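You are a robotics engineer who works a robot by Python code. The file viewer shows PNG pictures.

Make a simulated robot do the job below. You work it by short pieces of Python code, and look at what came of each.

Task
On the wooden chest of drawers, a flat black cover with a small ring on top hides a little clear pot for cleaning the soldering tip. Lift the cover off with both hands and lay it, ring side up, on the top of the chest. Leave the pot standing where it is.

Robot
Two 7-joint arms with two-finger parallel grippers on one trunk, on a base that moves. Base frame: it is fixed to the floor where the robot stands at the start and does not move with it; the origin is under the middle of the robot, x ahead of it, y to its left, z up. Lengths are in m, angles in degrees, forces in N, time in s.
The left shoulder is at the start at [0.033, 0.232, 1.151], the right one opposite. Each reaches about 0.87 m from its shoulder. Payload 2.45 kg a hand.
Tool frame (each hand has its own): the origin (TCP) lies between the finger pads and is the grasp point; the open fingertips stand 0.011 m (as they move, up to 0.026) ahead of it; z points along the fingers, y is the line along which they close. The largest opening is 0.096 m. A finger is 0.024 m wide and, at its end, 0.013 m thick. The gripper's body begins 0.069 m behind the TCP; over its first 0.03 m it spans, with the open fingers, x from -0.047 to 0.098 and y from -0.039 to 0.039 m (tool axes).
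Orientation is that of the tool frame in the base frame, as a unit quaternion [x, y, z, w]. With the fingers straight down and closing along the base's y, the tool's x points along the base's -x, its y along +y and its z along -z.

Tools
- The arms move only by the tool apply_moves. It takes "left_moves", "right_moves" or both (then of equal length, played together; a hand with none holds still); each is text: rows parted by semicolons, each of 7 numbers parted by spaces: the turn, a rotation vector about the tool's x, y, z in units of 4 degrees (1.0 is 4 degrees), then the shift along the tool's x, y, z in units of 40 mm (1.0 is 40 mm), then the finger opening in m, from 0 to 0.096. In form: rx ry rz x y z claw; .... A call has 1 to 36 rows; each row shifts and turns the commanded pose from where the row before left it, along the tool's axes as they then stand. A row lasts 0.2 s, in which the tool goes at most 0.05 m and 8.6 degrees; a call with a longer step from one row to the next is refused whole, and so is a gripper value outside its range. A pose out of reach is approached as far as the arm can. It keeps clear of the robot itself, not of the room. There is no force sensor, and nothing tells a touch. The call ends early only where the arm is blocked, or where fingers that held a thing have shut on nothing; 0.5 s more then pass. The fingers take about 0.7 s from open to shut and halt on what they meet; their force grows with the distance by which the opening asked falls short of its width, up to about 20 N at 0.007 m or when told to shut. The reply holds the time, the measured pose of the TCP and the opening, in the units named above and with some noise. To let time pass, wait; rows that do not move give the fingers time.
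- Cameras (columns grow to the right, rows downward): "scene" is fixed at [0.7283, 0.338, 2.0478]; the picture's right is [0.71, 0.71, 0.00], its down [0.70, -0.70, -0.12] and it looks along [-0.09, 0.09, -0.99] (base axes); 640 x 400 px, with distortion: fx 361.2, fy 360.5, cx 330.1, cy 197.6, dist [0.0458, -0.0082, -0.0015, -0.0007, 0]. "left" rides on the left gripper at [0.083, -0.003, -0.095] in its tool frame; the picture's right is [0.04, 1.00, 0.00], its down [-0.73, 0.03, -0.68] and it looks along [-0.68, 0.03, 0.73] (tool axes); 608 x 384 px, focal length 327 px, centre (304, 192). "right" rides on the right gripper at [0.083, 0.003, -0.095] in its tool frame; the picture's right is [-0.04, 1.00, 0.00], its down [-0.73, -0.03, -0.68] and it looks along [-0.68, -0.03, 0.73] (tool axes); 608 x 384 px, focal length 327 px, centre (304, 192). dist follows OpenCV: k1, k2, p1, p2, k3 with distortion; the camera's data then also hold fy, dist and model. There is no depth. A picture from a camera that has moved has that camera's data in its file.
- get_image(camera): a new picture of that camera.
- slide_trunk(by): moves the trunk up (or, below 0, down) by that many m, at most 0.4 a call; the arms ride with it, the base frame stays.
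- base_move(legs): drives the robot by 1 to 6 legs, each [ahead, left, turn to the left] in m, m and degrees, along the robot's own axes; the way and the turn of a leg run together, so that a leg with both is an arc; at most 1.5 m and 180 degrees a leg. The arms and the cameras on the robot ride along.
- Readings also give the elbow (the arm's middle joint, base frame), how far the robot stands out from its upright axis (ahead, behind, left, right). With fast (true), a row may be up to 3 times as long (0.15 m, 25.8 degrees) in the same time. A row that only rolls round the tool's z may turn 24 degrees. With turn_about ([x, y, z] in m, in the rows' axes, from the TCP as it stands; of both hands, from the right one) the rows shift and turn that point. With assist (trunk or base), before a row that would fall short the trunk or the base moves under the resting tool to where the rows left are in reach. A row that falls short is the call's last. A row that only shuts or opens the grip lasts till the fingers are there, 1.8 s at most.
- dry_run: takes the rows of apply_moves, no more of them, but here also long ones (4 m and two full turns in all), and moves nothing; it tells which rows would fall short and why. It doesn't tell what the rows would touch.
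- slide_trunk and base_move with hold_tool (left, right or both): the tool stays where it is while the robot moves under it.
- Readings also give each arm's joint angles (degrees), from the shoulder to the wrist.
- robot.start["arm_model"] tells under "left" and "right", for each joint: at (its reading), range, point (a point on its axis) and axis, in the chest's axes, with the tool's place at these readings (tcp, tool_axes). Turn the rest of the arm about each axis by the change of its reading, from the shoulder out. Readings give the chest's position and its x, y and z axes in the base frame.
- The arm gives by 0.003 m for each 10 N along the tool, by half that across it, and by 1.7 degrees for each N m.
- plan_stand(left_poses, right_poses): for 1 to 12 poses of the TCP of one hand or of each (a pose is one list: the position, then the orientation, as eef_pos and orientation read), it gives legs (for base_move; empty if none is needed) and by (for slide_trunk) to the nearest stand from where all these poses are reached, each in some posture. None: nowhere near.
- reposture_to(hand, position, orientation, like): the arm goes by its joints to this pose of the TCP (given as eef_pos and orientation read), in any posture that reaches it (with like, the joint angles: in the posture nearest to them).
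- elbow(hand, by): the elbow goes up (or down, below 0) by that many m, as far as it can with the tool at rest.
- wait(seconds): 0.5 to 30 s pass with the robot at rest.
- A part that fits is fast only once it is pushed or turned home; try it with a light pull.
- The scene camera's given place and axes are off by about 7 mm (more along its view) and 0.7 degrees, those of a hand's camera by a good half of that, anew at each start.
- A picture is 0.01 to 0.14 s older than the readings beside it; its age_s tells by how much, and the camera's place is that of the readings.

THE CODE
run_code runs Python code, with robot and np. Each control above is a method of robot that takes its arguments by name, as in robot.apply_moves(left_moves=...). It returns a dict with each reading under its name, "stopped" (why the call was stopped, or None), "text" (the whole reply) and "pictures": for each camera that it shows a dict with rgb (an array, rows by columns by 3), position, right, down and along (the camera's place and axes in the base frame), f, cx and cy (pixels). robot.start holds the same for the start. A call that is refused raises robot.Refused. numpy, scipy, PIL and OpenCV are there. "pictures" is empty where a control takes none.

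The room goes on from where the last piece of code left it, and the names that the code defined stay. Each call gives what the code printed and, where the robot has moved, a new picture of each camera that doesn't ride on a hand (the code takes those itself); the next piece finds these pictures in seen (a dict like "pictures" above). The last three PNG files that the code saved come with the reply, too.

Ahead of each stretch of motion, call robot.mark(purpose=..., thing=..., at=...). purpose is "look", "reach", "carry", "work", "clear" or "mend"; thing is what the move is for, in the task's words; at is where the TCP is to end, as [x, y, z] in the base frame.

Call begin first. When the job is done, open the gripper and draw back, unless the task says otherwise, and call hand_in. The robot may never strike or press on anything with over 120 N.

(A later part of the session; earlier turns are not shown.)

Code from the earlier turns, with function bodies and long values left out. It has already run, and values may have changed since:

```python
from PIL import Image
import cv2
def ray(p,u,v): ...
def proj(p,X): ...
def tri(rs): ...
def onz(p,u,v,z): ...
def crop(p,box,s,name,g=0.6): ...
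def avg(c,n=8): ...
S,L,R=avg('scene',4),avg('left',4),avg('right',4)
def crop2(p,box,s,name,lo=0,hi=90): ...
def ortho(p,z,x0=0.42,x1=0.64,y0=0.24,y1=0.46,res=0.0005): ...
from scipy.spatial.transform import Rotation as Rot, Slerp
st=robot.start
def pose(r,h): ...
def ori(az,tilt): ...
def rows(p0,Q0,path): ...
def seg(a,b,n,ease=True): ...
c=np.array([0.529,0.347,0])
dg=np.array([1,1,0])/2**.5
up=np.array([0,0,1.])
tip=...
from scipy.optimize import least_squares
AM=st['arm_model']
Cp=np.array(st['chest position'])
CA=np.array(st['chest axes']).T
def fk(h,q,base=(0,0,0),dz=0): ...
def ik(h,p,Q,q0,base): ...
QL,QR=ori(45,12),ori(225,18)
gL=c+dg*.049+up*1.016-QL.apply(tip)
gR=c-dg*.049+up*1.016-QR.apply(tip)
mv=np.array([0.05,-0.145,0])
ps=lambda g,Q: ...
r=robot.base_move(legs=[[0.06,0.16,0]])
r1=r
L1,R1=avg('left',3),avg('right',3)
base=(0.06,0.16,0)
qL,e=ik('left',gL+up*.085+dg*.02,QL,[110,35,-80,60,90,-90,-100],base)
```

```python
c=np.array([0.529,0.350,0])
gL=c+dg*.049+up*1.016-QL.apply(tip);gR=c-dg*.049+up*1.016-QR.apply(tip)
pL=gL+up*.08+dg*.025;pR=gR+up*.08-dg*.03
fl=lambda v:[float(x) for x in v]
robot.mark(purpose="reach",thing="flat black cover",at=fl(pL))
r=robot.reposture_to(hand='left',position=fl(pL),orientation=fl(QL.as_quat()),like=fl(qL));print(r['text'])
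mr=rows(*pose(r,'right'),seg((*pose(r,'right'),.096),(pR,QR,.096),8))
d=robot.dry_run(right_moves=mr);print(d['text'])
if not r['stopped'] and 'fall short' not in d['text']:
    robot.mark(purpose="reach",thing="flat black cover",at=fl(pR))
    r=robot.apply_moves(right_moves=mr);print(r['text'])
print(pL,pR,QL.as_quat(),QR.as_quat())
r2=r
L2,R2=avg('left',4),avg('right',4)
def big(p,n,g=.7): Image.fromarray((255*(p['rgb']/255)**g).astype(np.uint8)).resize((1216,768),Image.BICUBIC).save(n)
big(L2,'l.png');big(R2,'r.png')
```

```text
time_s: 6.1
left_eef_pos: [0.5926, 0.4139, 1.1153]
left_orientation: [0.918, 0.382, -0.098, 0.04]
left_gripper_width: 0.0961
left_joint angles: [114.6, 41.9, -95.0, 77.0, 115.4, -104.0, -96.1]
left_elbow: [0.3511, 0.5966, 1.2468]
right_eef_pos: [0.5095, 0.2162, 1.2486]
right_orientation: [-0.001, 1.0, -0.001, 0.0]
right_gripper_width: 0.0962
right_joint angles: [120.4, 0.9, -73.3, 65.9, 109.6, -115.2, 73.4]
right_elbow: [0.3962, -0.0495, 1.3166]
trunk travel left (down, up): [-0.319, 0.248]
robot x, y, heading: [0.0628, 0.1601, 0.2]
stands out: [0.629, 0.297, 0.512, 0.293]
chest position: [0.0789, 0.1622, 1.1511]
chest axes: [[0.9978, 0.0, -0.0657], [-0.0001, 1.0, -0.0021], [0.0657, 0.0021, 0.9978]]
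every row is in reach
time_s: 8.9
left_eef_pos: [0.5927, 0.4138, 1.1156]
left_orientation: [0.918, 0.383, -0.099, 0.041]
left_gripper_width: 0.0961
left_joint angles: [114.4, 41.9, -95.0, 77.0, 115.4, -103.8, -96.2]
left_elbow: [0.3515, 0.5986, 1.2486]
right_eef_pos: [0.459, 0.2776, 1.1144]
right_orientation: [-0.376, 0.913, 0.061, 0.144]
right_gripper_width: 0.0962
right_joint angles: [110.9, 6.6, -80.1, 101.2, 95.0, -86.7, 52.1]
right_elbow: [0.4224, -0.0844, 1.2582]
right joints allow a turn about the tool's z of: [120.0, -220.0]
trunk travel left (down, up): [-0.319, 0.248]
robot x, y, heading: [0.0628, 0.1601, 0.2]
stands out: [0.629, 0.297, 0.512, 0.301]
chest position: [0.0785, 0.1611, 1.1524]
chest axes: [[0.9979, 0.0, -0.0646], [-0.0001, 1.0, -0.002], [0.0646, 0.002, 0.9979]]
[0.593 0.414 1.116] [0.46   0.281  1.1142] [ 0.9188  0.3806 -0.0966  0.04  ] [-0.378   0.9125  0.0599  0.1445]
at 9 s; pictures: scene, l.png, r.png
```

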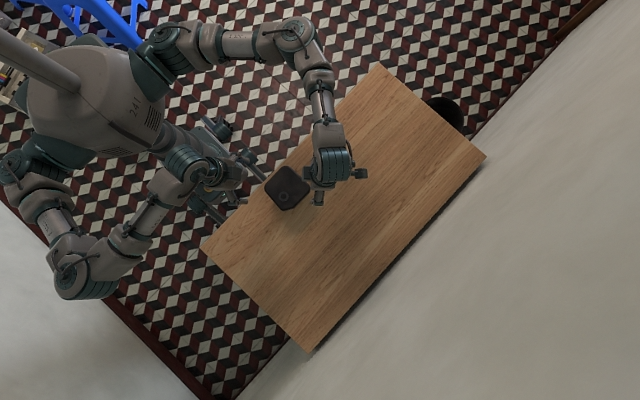

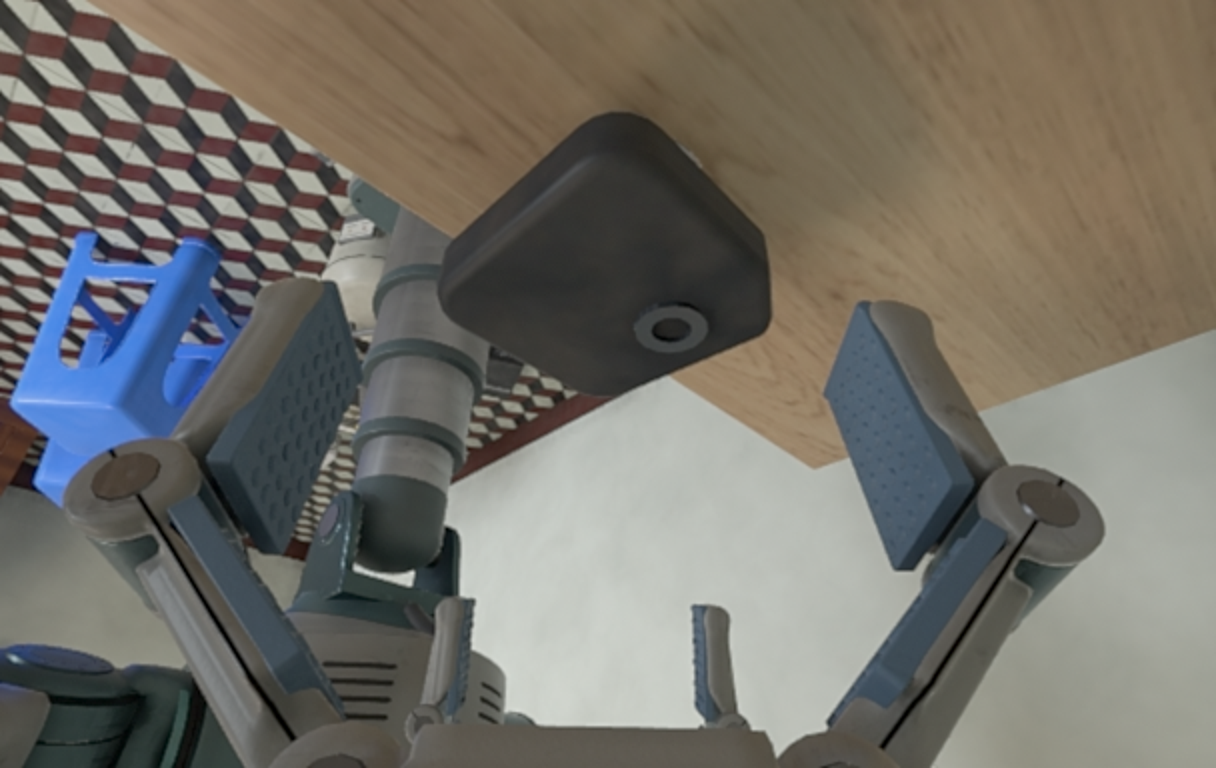

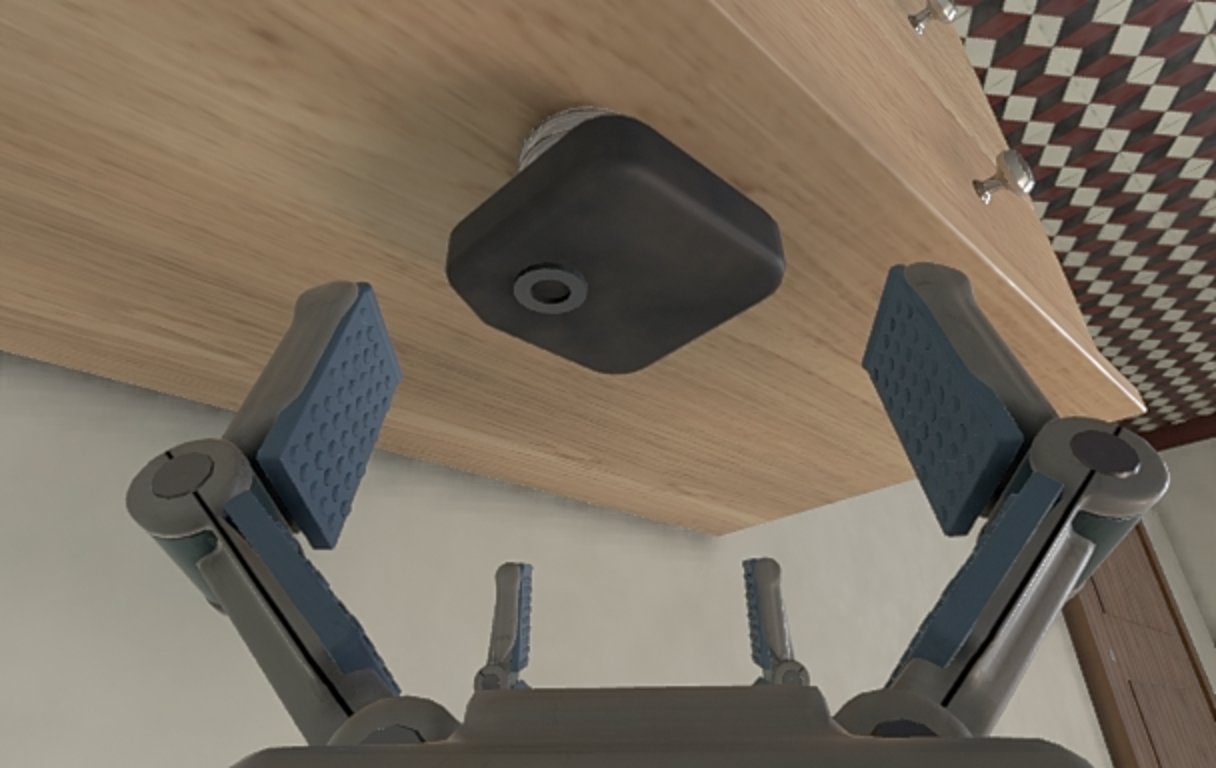

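```python
from scipy.ndimage import map_coordinates
from scipy.spatial import ConvexHull
views=[('S',S,0),('L',L,0),('R',R,0),('L',L1,1),('R',R1,1),('L',L2,1),('R',R2,1)]
def adj(p,x,sh=np.zeros(3)):
    q=dict(p);M=np.stack([p['right'],p['down'],p['along']],1);M=Rot.from_matrix(M).as_matrix()
    q['position']=p['position']+M@x[:3]+sh;M=M@Rot.from_rotvec(x[3:6]).as_matrix()
    q['right'],q['down'],q['along']=M.T;return q
# corner circle centres: near-right, near-left, far-left, two small ones at the chamfer
m0=np.array([.494,.322,.494,.382,.563,.386,.017,.574,.330,.557,.303,1.004,1.029,.005,0.0])
def model(m):
    pts=[];a=np.linspace(0,2*np.pi,48,endpoint=False)
    cs=[(m[0],m[1],m[6]),(m[2],m[3],m[6]),(m[4],m[5],m[6]),(m[7],m[8],.007),(m[9],m[10],.007)]
    lv=[(m[11],-m[14])]+[(m[12]-m[13]+m[13]*np.sin(t),m[13]*(1-np.cos(t))) for t in np.linspace(0,np.pi/2,5)]
    for x,y,rr in cs:
        for z,i in lv: pts.append(np.stack([x+(rr-i)*np.cos(a),y+(rr-i)*np.sin(a),np.full(48,z)],1))
    return np.vstack(pts)
def contour(p,seed,ok):
    g=p['rgb'][...,0]*.7+p['rgb'][...,1]*.3;out=[]
    uv=proj(p,model(m0));H=ConvexHull(uv);cen=np.array(seed,float)
    for t in np.linspace(0,2*np.pi,90,endpoint=False):
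        d=np.array([np.cos(t),np.sin(t)]);den=H.equations[:,:2]@d;k=-(H.equations[:,:2]@cen+H.equations[:,2])/den;r0=k[den>1e-6].min()
        rs=np.arange(r0-8,r0+8,.1);xy=cen+rs[:,None]*d
        if xy.min()<1 or xy[:,0].max()>g.shape[1]-2: continue
        v=map_coordinates(g,[xy[:,1],xy[:,0]],order=3);gr=np.convolve(np.gradient(v),np.ones(9),'same');i=gr.argmax()
        if gr[i]>12 and v[max(i-25,0)]<60 and ok(*xy[i]): out.append(xy[i])
    return np.array(out)
seeds=[(287,188),(205,230),(580,85),(40,185),(450,40),(305,128),(308,122)]
oks=[lambda u,v:1,lambda u,v:u>186 or v>252,lambda u,v:1,lambda u,v:(v<195 or u<38),lambda u,v:1,lambda u,v:(v<112 or u>316),lambda u,v:1]
CT=[contour(p,s,o) for (n,p,e),s,o in zip(views,seeds,oks)]
ring=[(283.3,196.0),(177.1,247.3),(567.6,103.0),(11.0,207.0),(427.5,51.6),(335.2,163.8),(274.7,144.5)]
own={'left':[((1,-1,0),(336,283)),((-1,-1,0),(363,378)),((-1,-1,1),(279,553)),((1,-1,1),(232,459)),((1,1,0),(861,303)),((-1,1,0),(824,394)),((-1,1,1),(895,569)),((1,1,1),(953,484))],
'right':[((1,-1,0),(371,284)),((-1,-1,0),(402,378)),((-1,-1,1),(333,547)),((1,-1,1),(279,458)),((1,1,0),(893,267)),((-1,1,0),(862,363)),((-1,1,1),(947,535)),((1,1,1),(1003,442))]}
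oth={'left':[((-1,1,0),(475,600)),((-1,-1,0),(692,605))],'right':[((-1,1,0),(533,565)),((-1,-1,0),(743,560))]}
def unpack(x): return {'S':x[:6],'L':x[6:12],'R':x[12:18]},np.r_[x[18:20],0],x[20:23],x[23:27],x[27:]
def res(x,parts=False):
    C,sh,rg,pd,m=unpack(x);o=[]
    for (n,p,e),ct,ru in zip(views,CT,ring):
        q=adj(p,C[n],sh*(e==0 and n!='S'));H=ConvexHull(proj(q,model(m))).equations
        o.append((ct@H[:,:2].T+H[:,2]).max(1)/1.5);o.append((proj(q,rg)[0]-ru)/.7)
    for h,h2,n,p in (('left','right','L',L2),('right','left','R',R2)):
        q=adj(p,C[n])
        for hh,lst in ((h,own[h]),(h2,oth[h])):
            t,Q=pose(r2,hh)
            X=np.array([[a*pd[0],b*pd[3],pd[1+k]] for (a,b,k),_ in lst]);U=np.array([u for _,u in lst])/2-.5
            o.append(((proj(q,Q.apply(X)+t)-U)/1.2).ravel())
    o.append(x[:18]/np.r_[[.008]*3,[.012]*3,[.004]*3,[.007]*3,[.004]*3,[.007]*3]);o.append(sh/.002)
    o.append((pd-[.0115,.010,-.035,.048])/[.001,.003,.01,.0007]);o.append((m-m0)/.01)
    return o if parts else np.concatenate(o)
x0=np.r_[np.zeros(20),.541,.328,1.032,.0115,.010,-.035,.048,m0]
sol=least_squares(res,x0,x_scale=.003,loss='soft_l1',diff_step=None,max_nfev=40)
C,sh,rg,pd,m=unpack(sol.x);print(C,sh,rg,pd,m,sep='\n');print([round(float(np.sqrt(np.mean(a**2))),2) for a in res(sol.x,True)])
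def overlay(p,q,pts,box,s=4,extra=None):
    a=(255*(p['rgb']/255)**.6).astype(np.uint8);a=np.array(Image.fromarray(a).crop(box).resize(((box[2]-box[0])*s,(box[3]-box[1])*s),Image.BICUBIC))
    T=lambda uv:((uv+.5-box[:2])*s).astype(np.int32)
    uv=proj(q,pts);cv2.polylines(a,[T(uv[ConvexHull(uv).vertices])],True,(0,255,0))
    if extra is not None:
        for e in T(extra): cv2.circle(a,tuple(int(v) for v in e),2,(255,0,0),-1)
    return a
Image.fromarray(np.hstack([overlay(views[i][1],adj(views[i][1],C[views[i][0]]),model(m),(210,40,400,210),4,CT[i]) for i in (5,6)])).save('o.png')
```

```text
{'S': array([-0.0008,  0.0027, -0.0005, -0.0079, -0.0014, -0.0003]), 'L': array([ 0.0026,  0.0002,  0.0044, -0.0093, -0.0025, -0.0062]), 'R': array([-0.0043,  0.0021,  0.0045, -0.0086,  0.0004, -0.0022])}
[-0.0003  0.0031  0.    ]
[0.5479 0.3259 1.0285]
[ 0.0113  0.0064 -0.0357  0.0484]
[ 0.5039  0.3171  0.5012  0.3791  0.5709  0.382   0.0193  0.5842  0.325
  0.5709  0.3005  1.0001  1.0242  0.0031 -0.0011]
[0.11, 0.45, 0.21, 0.29, 0.2, 0.2, 0.18, 0.26, 0.21, 1.39, 0.23, 2.56, 0.25, 1.52, 1.44, 3.66, 1.52, 2.56, 0.72, 0.9, 0.67, 0.65]
at 9 s; pictures: o.png
```

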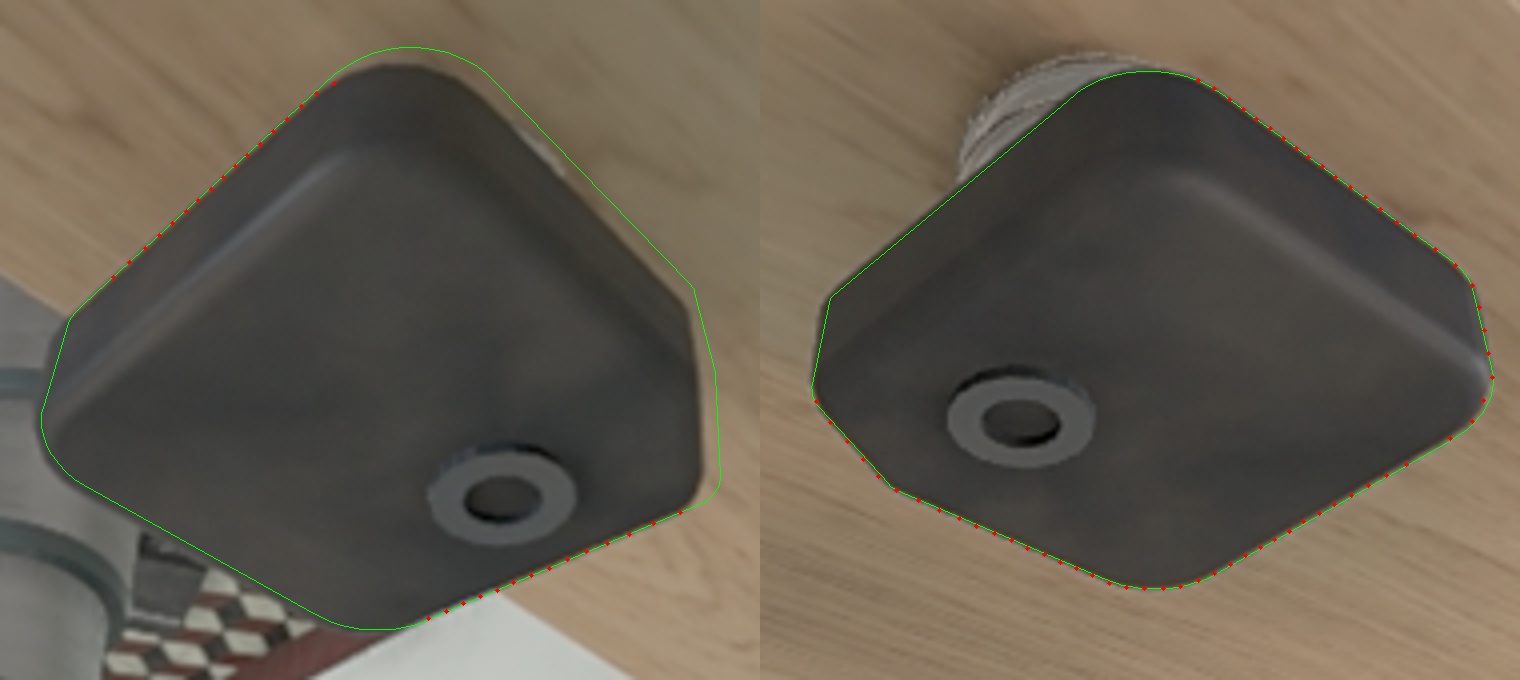

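```python
for i in range(3):
    rr=robot.get_image(camera='right');print(rr['text'][:60].replace('\n',' '),rr.get('left_eef_pos'),rr.get('right_eef_pos'),rr['pictures']['right']['position'],rr['pictures']['right']['along'])
for h,ps_,rs_ in (('left',(L,L1,L2),(st,r1,r2)),('right',(R,R1,R2),(st,r1,r2))):
    for p,r_ in zip(ps_,rs_):
        t,Q=pose(r_,h);print(h,Q.inv().apply(p['position']-t),Q.inv().apply(p['along']),Q.inv().apply(p['right']))
def cr(p,box,s,g=.6):
    a=(255*(p['rgb']/255.)**g).astype(np.uint8)
    return np.array(Image.fromarray(a).crop(box).resize(((box[2]-box[0])*s,(box[3]-box[1])*s),Image.BICUBIC))
Image.fromarray(np.hstack([cr(L2,(95,130,195,290),6),cr(L2,(400,130,500,290),6)])).save('l.png')
Image.fromarray(np.hstack([cr(R2,(115,120,215,280),6),cr(R2,(420,120,520,280),6)])).save('r.png')
Image.fromarray(np.vstack([cr(L2,(200,290,400,370),6),cr(R2,(220,270,420,350),6)])).save('o.png')
```

```text
taken None None [0.3795 0.2041 1.1798] [ 0.64    0.5942 -0.4873]
taken None None [0.3795 0.2041 1.1798] [ 0.64    0.5942 -0.4873]
taken None None [0.3795 0.2041 1.1798] [ 0.64    0.5942 -0.4873]
left [ 0.0823 -0.0043 -0.0954] [-0.6772  0.0288  0.7352] [ 0.0405  0.9992 -0.0016]
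left [ 0.0827 -0.0033 -0.0966] [-0.6785  0.028   0.734 ] [ 0.0398  0.9992 -0.0012]
left [ 0.084  -0.0033 -0.0957] [-0.6768  0.0243  0.7357] [0.0383 0.9992 0.0022]
right [ 0.0846  0.0042 -0.0963] [-0.6795 -0.0288  0.733 ] [-0.0401  0.9992  0.002 ]
right [ 0.0826  0.0046 -0.096 ] [-0.6784 -0.0273  0.7341] [-0.0413  0.9991 -0.0011]
right [ 0.0827  0.0041 -0.0956] [-0.6796 -0.0308  0.7331] [-0.04    0.9992  0.0048]
at 9 s; pictures: l.png, r.png, o.png
```

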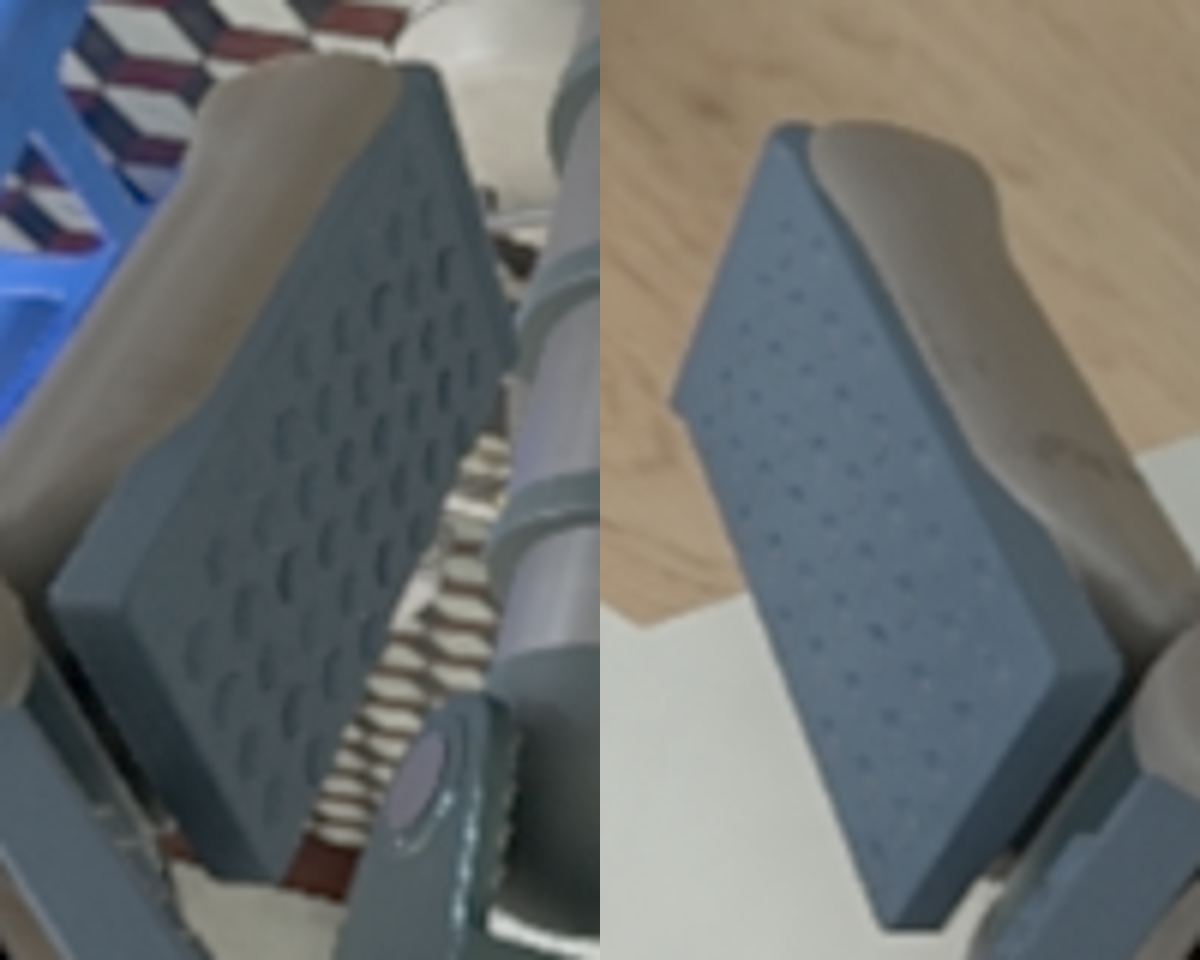

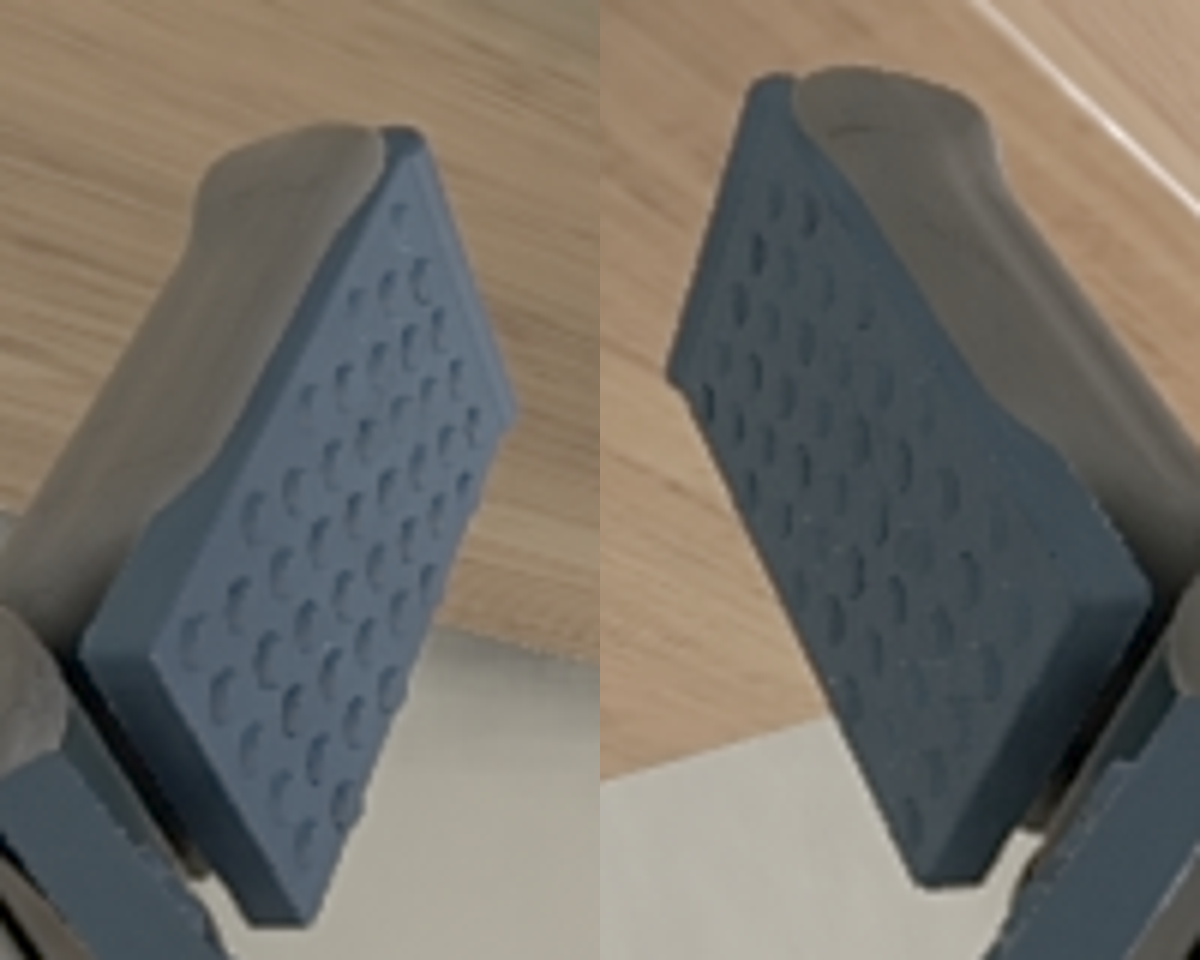

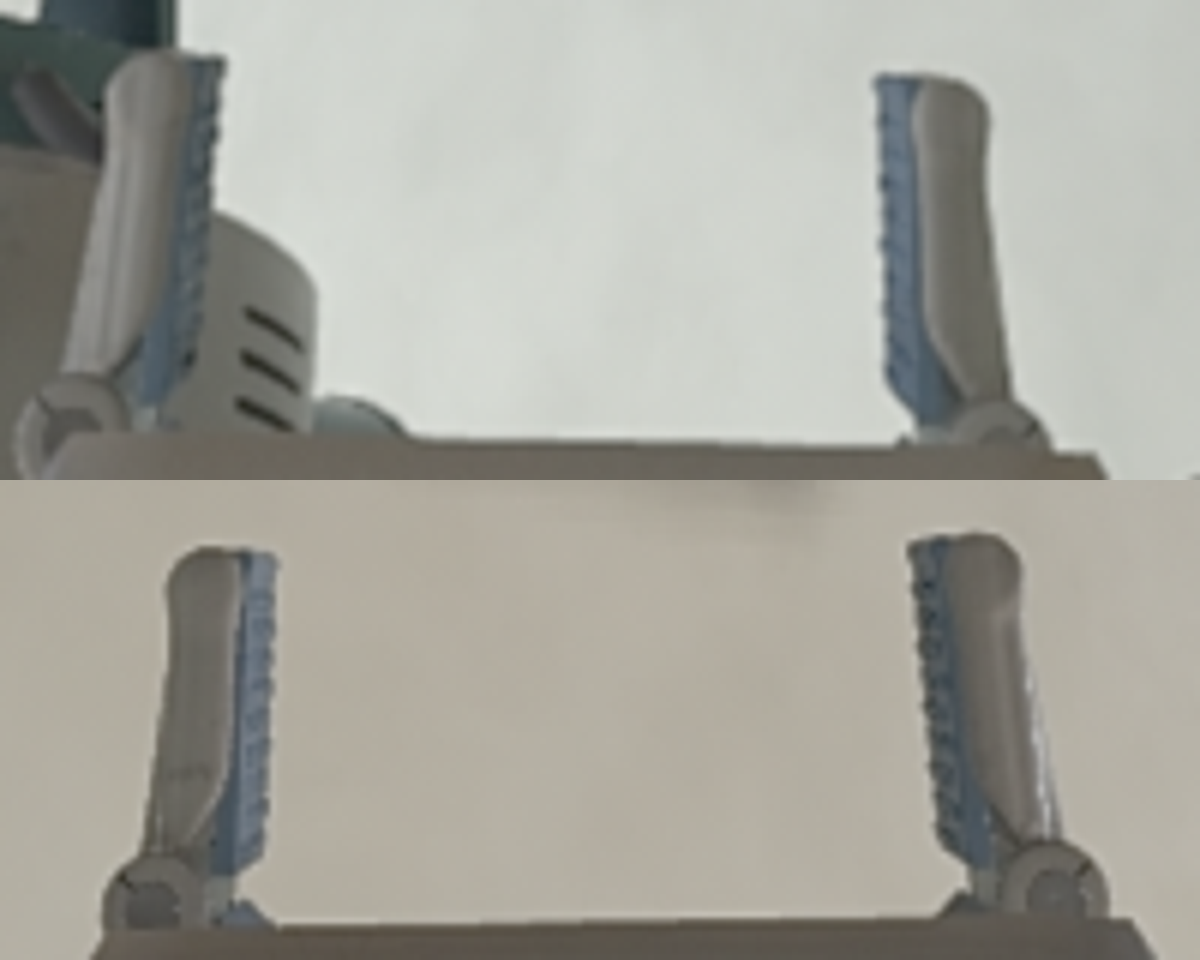

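```python
def contour2(p,q,m,ok,W=6):
    g=p['rgb'][...,0]*.7+p['rgb'][...,1]*.3;out=[]
    uv=proj(q,model(m));H=ConvexHull(uv);cen=uv[H.vertices].mean(0)
    for t in np.linspace(0,2*np.pi,90,endpoint=False):
        d=np.array([np.cos(t),np.sin(t)]);den=H.equations[:,:2]@d;k=-(H.equations[:,:2]@cen+H.equations[:,2])/den;r0=k[den>1e-6].min()
        rs=np.arange(r0-W,r0+W,.1);xy=cen+rs[:,None]*d
        if xy.min()<1 or xy[:,0].max()>g.shape[1]-2: continue
        v=map_coordinates(g,[xy[:,1],xy[:,0]],order=3);gr=np.convolve(np.gradient(v),np.ones(9),'same');i=gr.argmax()
        if gr[i]>6 and v[max(i-25,0)]<60 and ok(*xy[i]): out.append(xy[i])
    return np.array(out)
CT[5]=contour2(L2,adj(L2,C['L']),m,lambda u,v:(v<112 or u>316) and not(335<u<355 and v<100),9)
CT[6]=contour2(R2,adj(R2,C['R']),m,lambda u,v:not(258<u<312 and v<90),5)
f6=lambda b,u,v:(b[0]+u/6-.5,b[1]+v/6-.5)
keys=[(1,-1,0),(-1,-1,0),(-1,-1,1),(1,-1,1),(1,1,0),(-1,1,0),(-1,1,1),(1,1,1)]
own={'left':[f6((95,130),*a) for a in [(437,64),(520,360),(283,884),(125,610)]]+[f6((300,130),*a) for a in [(777,123),(670,405),(883,930),(1058,672)]],
'right':[f6((115,120),*a) for a in [(420,128),(519,413),(312,925),(150,655)]]+[f6((320,120),*a) for a in [(755,76),(666,376),(921,889),(1072,600)]]}
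oth={'left':[f6((200,290),226,58),f6((200,290),875,75)],'right':[f6((220,270),279,73),f6((220,270),906,61)]}
mount={}
def camR(p): return Rot.from_matrix(np.stack([p['right'],p['down'],p['along']],1))
for h,ps_ in (('left',(L,L1,L2)),('right',(R,R1,R2))):
    ts=[];qs=[]
    for p,r_ in zip(ps_,(st,r1,r2)):
        t,Q=pose(r_,h);ts.append(Q.inv().apply(p['position']-t));qs.append(Q.inv()*camR(p))
    mount[h]=(np.array([.083,-.0034 if h=='left' else .0034,-.0954]),Rot.concatenate(qs).mean())
def tool_of(p,h):
    Q=camR(p)*mount[h][1].inv();return p['position']-Q.apply(mount[h][0]),Q
def unpack(x): return {'S':x[:6],'L':x[6:12],'R':x[12:18]},np.r_[x[18:20],0],x[20:23],x[23:29],x[29:44],np.vstack([np.zeros(6),x[44:80].reshape(6,6)])
def res(x,parts=False):
    C,sh,rg,pd,m,E=unpack(x);o=[]
    for (n,p,e),ct,ru,er in zip(views,CT,ring,E):
        q=adj(adj(p,er),C[n],sh*(e==0 and n!='S'));H=ConvexHull(proj(q,model(m))).equations
        o.append((ct@H[:,:2].T+H[:,2]).max(1)/1.2);o.append((proj(q,rg)[0]-ru)/.5)
    for h,h2,n,i,j in (('left','right','L',5,6),('right','left','R',6,5)):
        p=adj(views[i][1],E[i]);q=adj(p,C[n])
        for (t,Q),ks,U in ((tool_of(p,h),keys,own[h]),(tool_of(adj(views[j][1],E[j]),h2),[(-1,1,0),(-1,-1,0)],oth[h])):
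            X=np.array([[a*pd[3*k],b*pd[3*k+1],pd[3*k+2]] for a,b,k in ks])
            o.append(((proj(q,Q.apply(X)+t)-U)/.7).ravel())
    o.append(x[:18]/np.r_[[.008]*3,[.012]*3,[.004]*3,[.007]*3,[.004]*3,[.007]*3]);o.append(sh/.002)
    o.append((pd-[.0115,.048,.011,.0115,.049,-.035])/[.001,.0005,.001,.001,.001,.01]);o.append((m-m0)/.01);o.append((E/np.r_[[.001]*3,[.003]*3]).ravel())
    return o if parts else np.concatenate(o)
x0=np.r_[sol.x[:23],.0115,.048,.011,.0115,.049,-.035,m0,np.zeros(36)]
sol2=least_squares(res,x0,x_scale=.003,loss='soft_l1',max_nfev=30)
C,sh,rg,pd,m,E=unpack(sol2.x);print(C,sh,rg,pd,m,E,sep='\n');print([round(float(np.sqrt(np.mean(a**2))),2) for a in res(sol2.x,True)])
Image.fromarray(np.hstack([overlay(views[i][1],adj(adj(views[i][1],E[i]),C[views[i][0]]),model(m),(210,40,400,210),4,CT[i]) for i in (5,6)])).save('o.png')
```

```text
{'S': array([-0.0011,  0.0024, -0.    , -0.0075, -0.0017, -0.0001]), 'L': array([ 0.0019, -0.0044,  0.0051, -0.0186,  0.0021, -0.0038]), 'R': array([-0.0038, -0.0004,  0.0048, -0.0099,  0.0001, -0.0005])}
[-0.0011  0.0022  0.    ]
[0.5467 0.3263 1.0263]
[ 0.0122  0.048   0.01    0.0115  0.0497 -0.0319]
[ 0.5024  0.317   0.4997  0.3795  0.5692  0.3823  0.0194  0.5825  0.3243
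  0.5689  0.3005  0.999   1.025   0.0075 -0.0007]
[[ 0.      0.      0.      0.      0.      0.    ]
 [ 0.0002 -0.0002 -0.0001  0.0002  0.0002  0.0003]
 [ 0.0002 -0.0001  0.0001  0.0004  0.0005 -0.0001]
 [-0.0007  0.0001 -0.0001  0.0003 -0.0012 -0.0001]
 [-0.0007 -0.0003 -0.0002  0.0015 -0.0011 -0.0007]
 [ 0.0001 -0.0002 -0.0025 -0.0024 -0.0001  0.0001]
 [ 0.0008 -0.0002  0.0001 -0.0017  0.0019  0.0002]]
[0.13, 0.51, 0.17, 0.44, 0.22, 0.77, 0.19, 0.67, 0.15, 0.76, 0.15, 0.59, 0.21, 0.67, 0.55, 3.37, 0.39, 3.62, 0.93, 0.7, 0.57, 0.57, 0.5]
at 9 s; pictures: o.png
```

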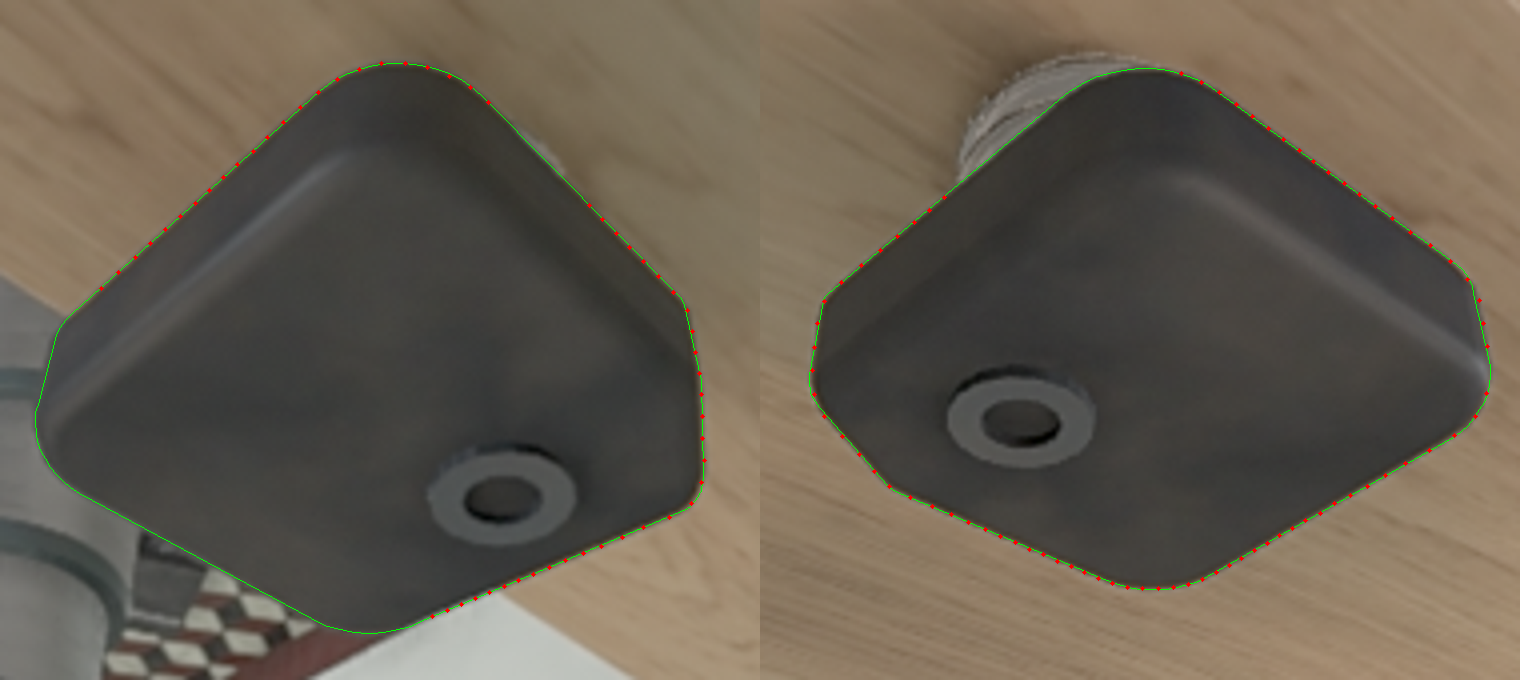

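```python
print(tool_of(L2,'left')[0],tool_of(R2,'right')[0])
print(res(sol2.x,True)[15]*.7,res(sol2.x,True)[17]*.7)
V=[adj(adj(p,er),C[n],sh*(e==0 and n!='S')) for (n,p,e),er in zip(views,E)]
def patch(p,z,xr,yr,res=.0015):
    Y,X=np.meshgrid(np.arange(*yr,res),np.arange(*xr,res))
    uv=proj(p,np.stack([X.ravel(),Y.ravel(),np.full(X.size,z)],1)).reshape(*X.shape,2).astype(np.float32)
    a=np.log(1+cv2.remap(p['rgb'].mean(2).astype(np.float32),uv[...,0],uv[...,1],cv2.INTER_LINEAR))
    a=cv2.GaussianBlur(a,(0,0),.8)-cv2.GaussianBlur(a,(0,0),5);return (a-a.mean())/a.std()
zs=np.arange(.91,.96,.001)
for i,j,xr,yr in ((2,5,(.58,.66),(.10,.2)),(4,5,(.6,.7),(.16,.28)),(4,6,(.6,.7),(.22,.31)),(5,6,(.6,.68),(.24,.34)),(1,3,(.49,.65),(.5,.64)),(1,6,(.5,.6),(.56,.64))):
    sc=[(patch(V[i],z,xr,yr)*patch(V[j],z,xr,yr)).mean() for z in zs];print(i,j,round(zs[np.argmax(sc)],4),round(max(sc),2))
cL=np.array([.5886,.4028,0]);cR=np.array([.4835,.2985,0])
QL,QR=ori(46,12),ori(224.7,15)
tip=np.array([-.012,0,.0225]);zc=1.008
u=lambda a:np.array([np.cos(np.radians(a)),np.sin(np.radians(a)),0])
gL=cL-u(46.6)*.0277+up*zc-QL.apply(tip);gR=cR-u(224.5)*.0243+up*zc-QR.apply(tip);print(gL,gR)
aL=(*tool_of(L2,'left'),.096);aR=(*tool_of(R2,'right'),.096)
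ds=(0*up,up*.05,up*.05+mv,-up*.067+mv,mv+up*.05)
print(robot.dry_run(left_moves=rows(*aL[:2],[(gL+d,QL,.07) for d in ds]),right_moves=rows(*aR[:2],[(gR+d,QR,.07) for d in ds]))['text'])
```

```text
[0.5933 0.4148 1.1156] [0.4589 0.2781 1.1148]
[-2.2425  0.2607  4.1303  0.326 ] [-3.8217  0.3249  3.3093  0.1253]
2 5 0.953 0.14
4 5 0.953 0.52
4 6 0.951 0.57
5 6 0.917 0.19
1 3 0.952 0.41
1 6 0.916 0.05
[0.581  0.3945 1.0275] [0.4885 0.3033 1.0266]
every row is in reach
at 9 s; pictures: scene
```

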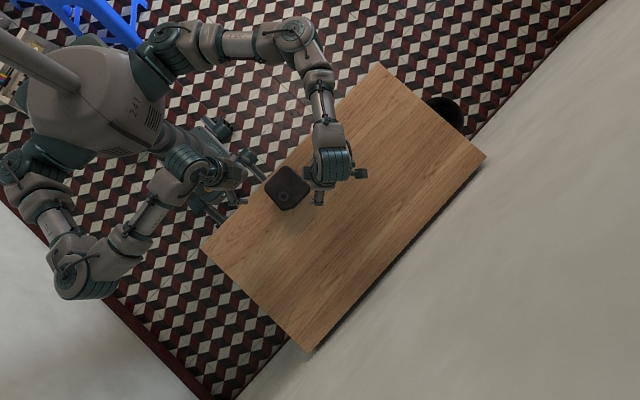

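```python
def res(x,parts=False):
    C,sh,rg,pd,m,E=unpack(x);o=[]
    for (n,p,e),ct,ru,er in zip(views,CT,ring,E):
        q=adj(adj(p,er),C[n],sh*(e==0 and n!='S'));H=ConvexHull(proj(q,model(m))).equations
        o.append((ct@H[:,:2].T+H[:,2]).max(1)/1.2);o.append((proj(q,rg)[0]-ru)/.5)
    for h,h2,n,i,j in (('left','right','L',5,6),('right','left','R',6,5)):
        p=adj(views[i][1],E[i]);q=adj(p,C[n])
        PX=lambda ks:np.array([[a*pd[3*k],b*pd[3*k+1],pd[3*k+2]] for a,b,k in ks])
        t,Q=tool_of(p,h);o.append(((proj(q,Q.apply(PX(keys))+t)-own[h])/.7).ravel())
        t,Q=tool_of(adj(views[j][1],E[j]),h2)
        a=proj(q,Q.apply(PX([(1,1,0),(1,-1,0)]))+t);b=proj(q,Q.apply(PX([(-1,1,0),(-1,-1,0)]))+t);a[:,1]=np.minimum(a[:,1],b[:,1])
        o.append(((a-oth[h])/.7).ravel())
    o.append(x[:18]/np.r_[[.008]*3,[.012]*3,[.004]*3,[.007]*3,[.004]*3,[.007]*3]);o.append(sh/.002)
    o.append((pd-[.0115,.048,.011,.0115,.049,-.035])/[.001,.0005,.001,.001,.001,.01]);o.append((m-m0)/.01);o.append((E/np.r_[[.001]*3,[.003]*3]).ravel())
    return o if parts else np.concatenate(o)
sol3=least_squares(res,sol2.x,x_scale=.003,loss='soft_l1',max_nfev=30)
C,sh,rg,pd,m,E=unpack(sol3.x);print(C,sh,rg,pd,m,E,sep='\n');print([round(float(np.sqrt(np.mean(a**2))),2) for a in res(sol3.x,True)])
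V=[adj(adj(p,er),C[n],sh*(e==0 and n!='S')) for (n,p,e),er in zip(views,E)]
zs=np.arange(.92,.975,.001)
for i,j,xr,yr in ((2,5,(.58,.66),(.10,.2)),(4,5,(.6,.7),(.16,.28)),(4,6,(.6,.7),(.22,.31)),(1,3,(.49,.65),(.5,.64)),(2,4,(.56,.66),(.08,.2))):
    sc=[(patch(V[i],z,xr,yr)*patch(V[j],z,xr,yr)).mean() for z in zs];print(i,j,round(zs[np.argmax(sc)],4),round(max(sc),2))
h2=lambda i,a,b:ray(V[i],a/2-.5,b/2-.5)
print('near right',tri([h2(2,587,22),h2(5,815,469)]))
print('near left',tri([h2(3,1012,194),h2(6,1145,409)]))
print('far left',tri([h2(3,820,616),h2(6,719,535)]))
print('far right',tri([h2(2,632,516),h2(4,465,484)]))
```

```text
{'S': array([-0.0011,  0.0024, -0.001 , -0.0075, -0.002 ,  0.0002]), 'L': array([ 0.0017, -0.0037,  0.0043, -0.0109,  0.0036, -0.004 ]), 'R': array([-0.0035,  0.0002,  0.004 , -0.0027, -0.0026, -0.0004])}
[-0.0007  0.0017  0.    ]
[0.5462 0.326  1.0246]
[ 0.0122  0.0486  0.0106  0.0115  0.05   -0.032 ]
[ 0.5017  0.3169  0.499   0.3793  0.5685  0.3819  0.0195  0.582   0.324
  0.5681  0.2999  0.9977  1.0222  0.0059 -0.0006]
[[ 0.      0.      0.      0.      0.      0.    ]
 [ 0.0003 -0.0002 -0.0002 -0.0003  0.0002  0.0002]
 [ 0.0001  0.      0.0001  0.      0.0002  0.    ]
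 [-0.0007  0.0002  0.     -0.     -0.0009 -0.0002]
 [-0.0008 -0.0001  0.0001  0.0001 -0.002  -0.0008]
 [-0.0002  0.0003 -0.0003 -0.0016 -0.0003 -0.0002]
 [ 0.0014 -0.      0.0007  0.0002  0.0017  0.0003]]
[0.13, 0.47, 0.19, 0.35, 0.22, 0.71, 0.18, 0.66, 0.14, 0.69, 0.15, 0.61, 0.21, 0.51, 0.59, 0.35, 0.3, 0.22, 0.66, 0.54, 0.73, 0.57, 0.36]
2 5 0.949 0.14
4 5 0.949 0.54
4 6 0.949 0.57
1 3 0.95 0.41
2 4 0.948 0.99
near right (array([0.4671, 0.0378, 0.947 ]), [0.0020458030516982357, 0.002045803051698305])
near left (array([0.4367, 0.8363, 0.946 ]), [9.950431464977859e-05, 9.95043146499488e-05])
far left (array([0.8869, 0.8571, 0.9449]), [7.48852892468064e-05, 7.488528924704286e-05])
far right (array([0.9207, 0.0553, 0.9449]), [0.00028517767280526995, 0.00028517767280552615])
at 9 s; pictures: none, as the robot has not moved
```

```python
cL=np.array([.5879,.4024,0]);cR=np.array([.4828,.2983,0]);zc=1.007
gL=cL-u(46.6)*.0277+up*zc-QL.apply(tip);gR=cR-u(224.5)*.0243+up*zc-QR.apply(tip);print(gL,gR)
robot.mark(purpose="reach",thing="flat black cover",at=fl(gR))
r=robot.apply_moves(left_moves=rows(*aL[:2],seg(aL,(gL,QL,.074),7)),right_moves=rows(*aR[:2],seg(aR,(gR,QR,.074),7)));print(r['text'])
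r3=r;L3,R3=avg('left',3),avg('right',3)
print(tool_of(L3,'left')[0],tool_of(R3,'right')[0])
def show(p,n,name,d=np.zeros(3),extra=None):
    q=adj(p,C[n]);Image.fromarray(overlay(p,q,model(m)+d,(0,0,608,384),2,None if extra is None else proj(q,extra))).save(name)
def tips(p,h,w,z):
    t,Q=tool_of(p,h);return Q.apply([[a*.012,b*w/2,z] for a in (1,-1) for b in (1,-1)])+t
show(L3,'L','l.png',extra=tips(L3,'left',r['left_gripper_width'],.018));show(R3,'R','r.png',extra=tips(R3,'right',r['right_gripper_width'],.018))
```

```text
[0.5803 0.3941 1.0265] [0.4878 0.3031 1.0256]
time_s: 11.1
left_eef_pos: [0.5801, 0.3928, 1.0276]
left_orientation: [0.916, 0.387, -0.095, 0.04]
left_gripper_width: 0.0727
left_joint angles: [107.8, 44.8, -97.7, 87.8, 111.6, -93.1, -91.1]
left_elbow: [0.349, 0.6149, 1.212]
right_eef_pos: [0.4855, 0.3027, 1.0269]
right_orientation: [-0.378, 0.916, 0.049, 0.12]
right_gripper_width: 0.0727
right_joint angles: [103.2, 1.9, -87.1, 94.7, 88.4, -82.4, 49.0]
right_elbow: [0.4305, -0.0547, 1.2101]
left joints allow a turn about the tool's z of: [80.0, -280.0]
right joints allow a turn about the tool's z of: [120.0, -220.0]
trunk travel left (down, up): [-0.319, 0.248]
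robot x, y, heading: [0.0628, 0.1601, 0.2]
stands out: [0.614, 0.298, 0.528, 0.29]
chest position: [0.0782, 0.1617, 1.1519]
chest axes: [[0.9978, 0.0, -0.0656], [-0.0001, 1.0, -0.0024], [0.0656, 0.0024, 0.9978]]
[0.5786 0.3926 1.0268] [0.4872 0.3033 1.0269]
at 11 s; pictures: scene, l.png, r.png
```

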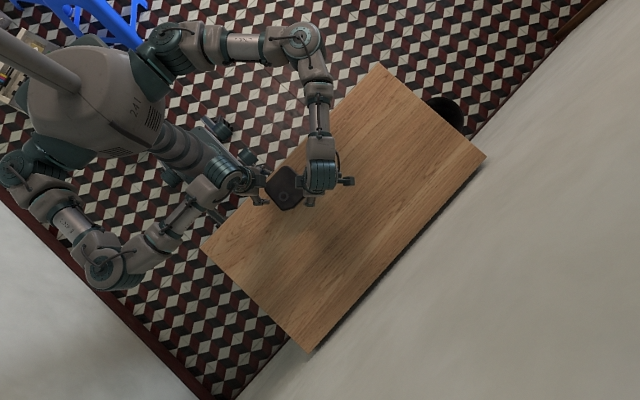

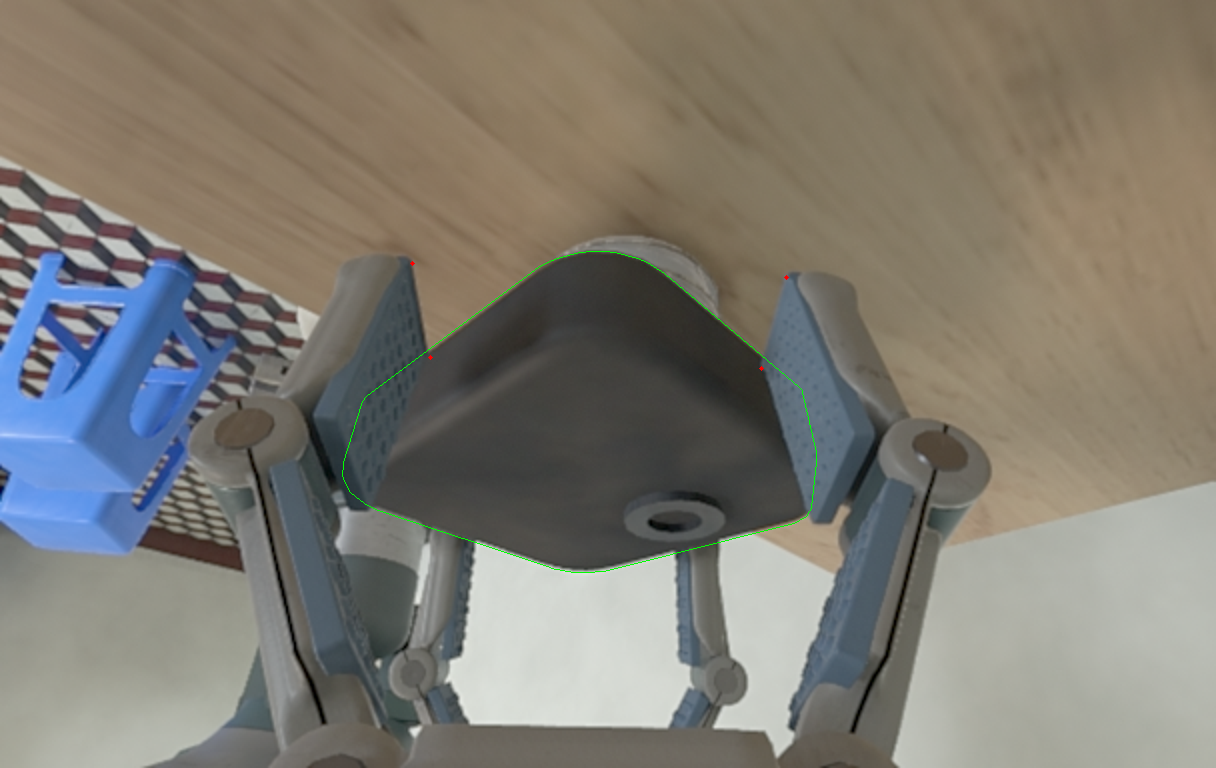

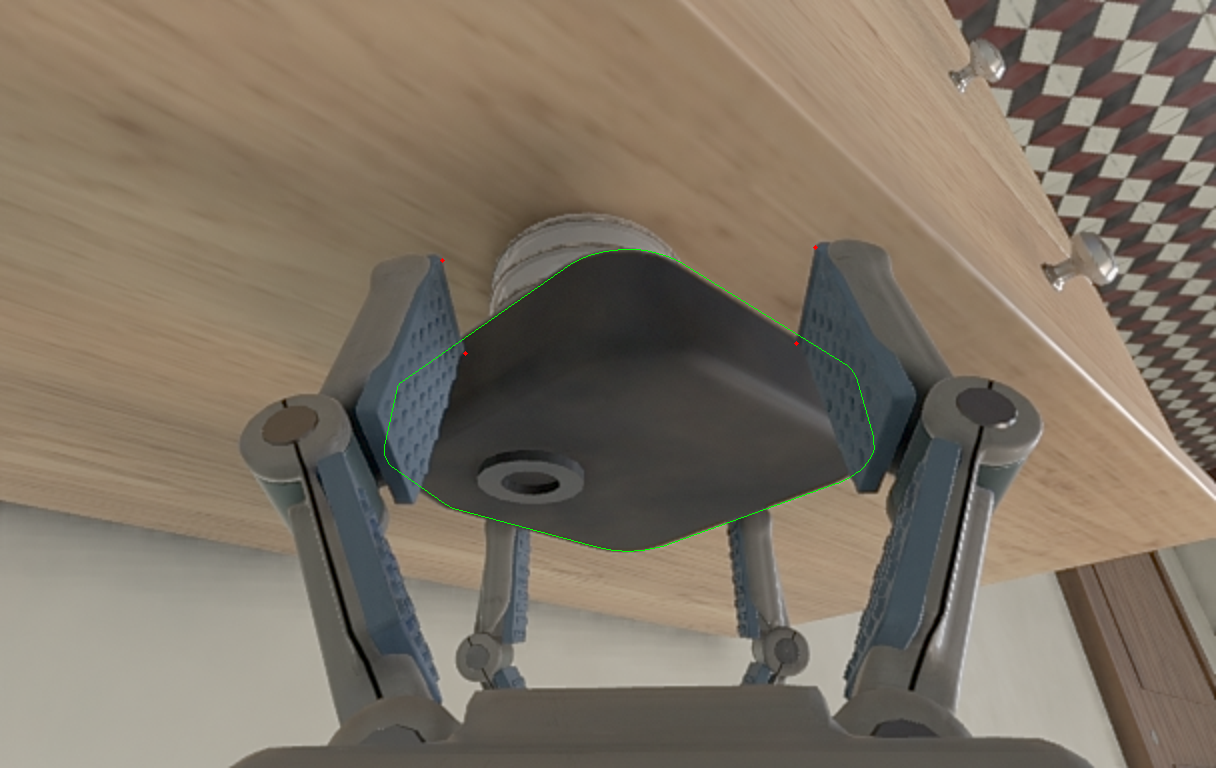

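```python
robot.mark(purpose="reach",thing="flat black cover",at=fl(gR))
mm='; '.join('0 0 0 0 0 0 %.3f'%w for w in (.060,.053,.045))
r=robot.apply_moves(left_moves=mm,right_moves=mm);print(r['text'])
r4=r;L4,R4=avg('left',2),avg('right',2)
print(tool_of(L4,'left')[0],tool_of(R4,'right')[0])
show(L4,'L','l.png',extra=tips(L4,'left',r['left_gripper_width'],.0225));show(R4,'R','r.png',extra=tips(R4,'right',r['right_gripper_width'],.0225))
```

```text
time_s: 12.6
left_eef_pos: [0.5809, 0.3944, 1.0274]
left_orientation: [0.916, 0.389, -0.092, 0.039]
left_gripper_width: 0.051
left_joint angles: [107.8, 44.8, -97.6, 87.4, 111.4, -93.2, -91.3]
left_elbow: [0.3522, 0.6138, 1.213]
right_eef_pos: [0.4855, 0.302, 1.0275]
right_orientation: [-0.378, 0.917, 0.046, 0.115]
right_gripper_width: 0.0489
right_joint angles: [103.3, 1.9, -87.0, 94.7, 89.0, -82.9, 49.0]
right_elbow: [0.4327, -0.0535, 1.2111]
left joints allow a turn about the tool's z of: [80.0, -280.0]
right joints allow a turn about the tool's z of: [120.0, -220.0]
trunk travel left (down, up): [-0.319, 0.248]
robot x, y, heading: [0.0628, 0.1601, 0.2]
stands out: [0.615, 0.298, 0.528, 0.29]
chest position: [0.078, 0.1617, 1.1519]
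chest axes: [[0.9979, 0.0, -0.0654], [-0.0001, 1.0, -0.0023], [0.0654, 0.0023, 0.9979]]
[0.5811 0.3943 1.0285] [0.4855 0.3028 1.0267]
at 13 s; pictures: scene, l.png, r.png
```

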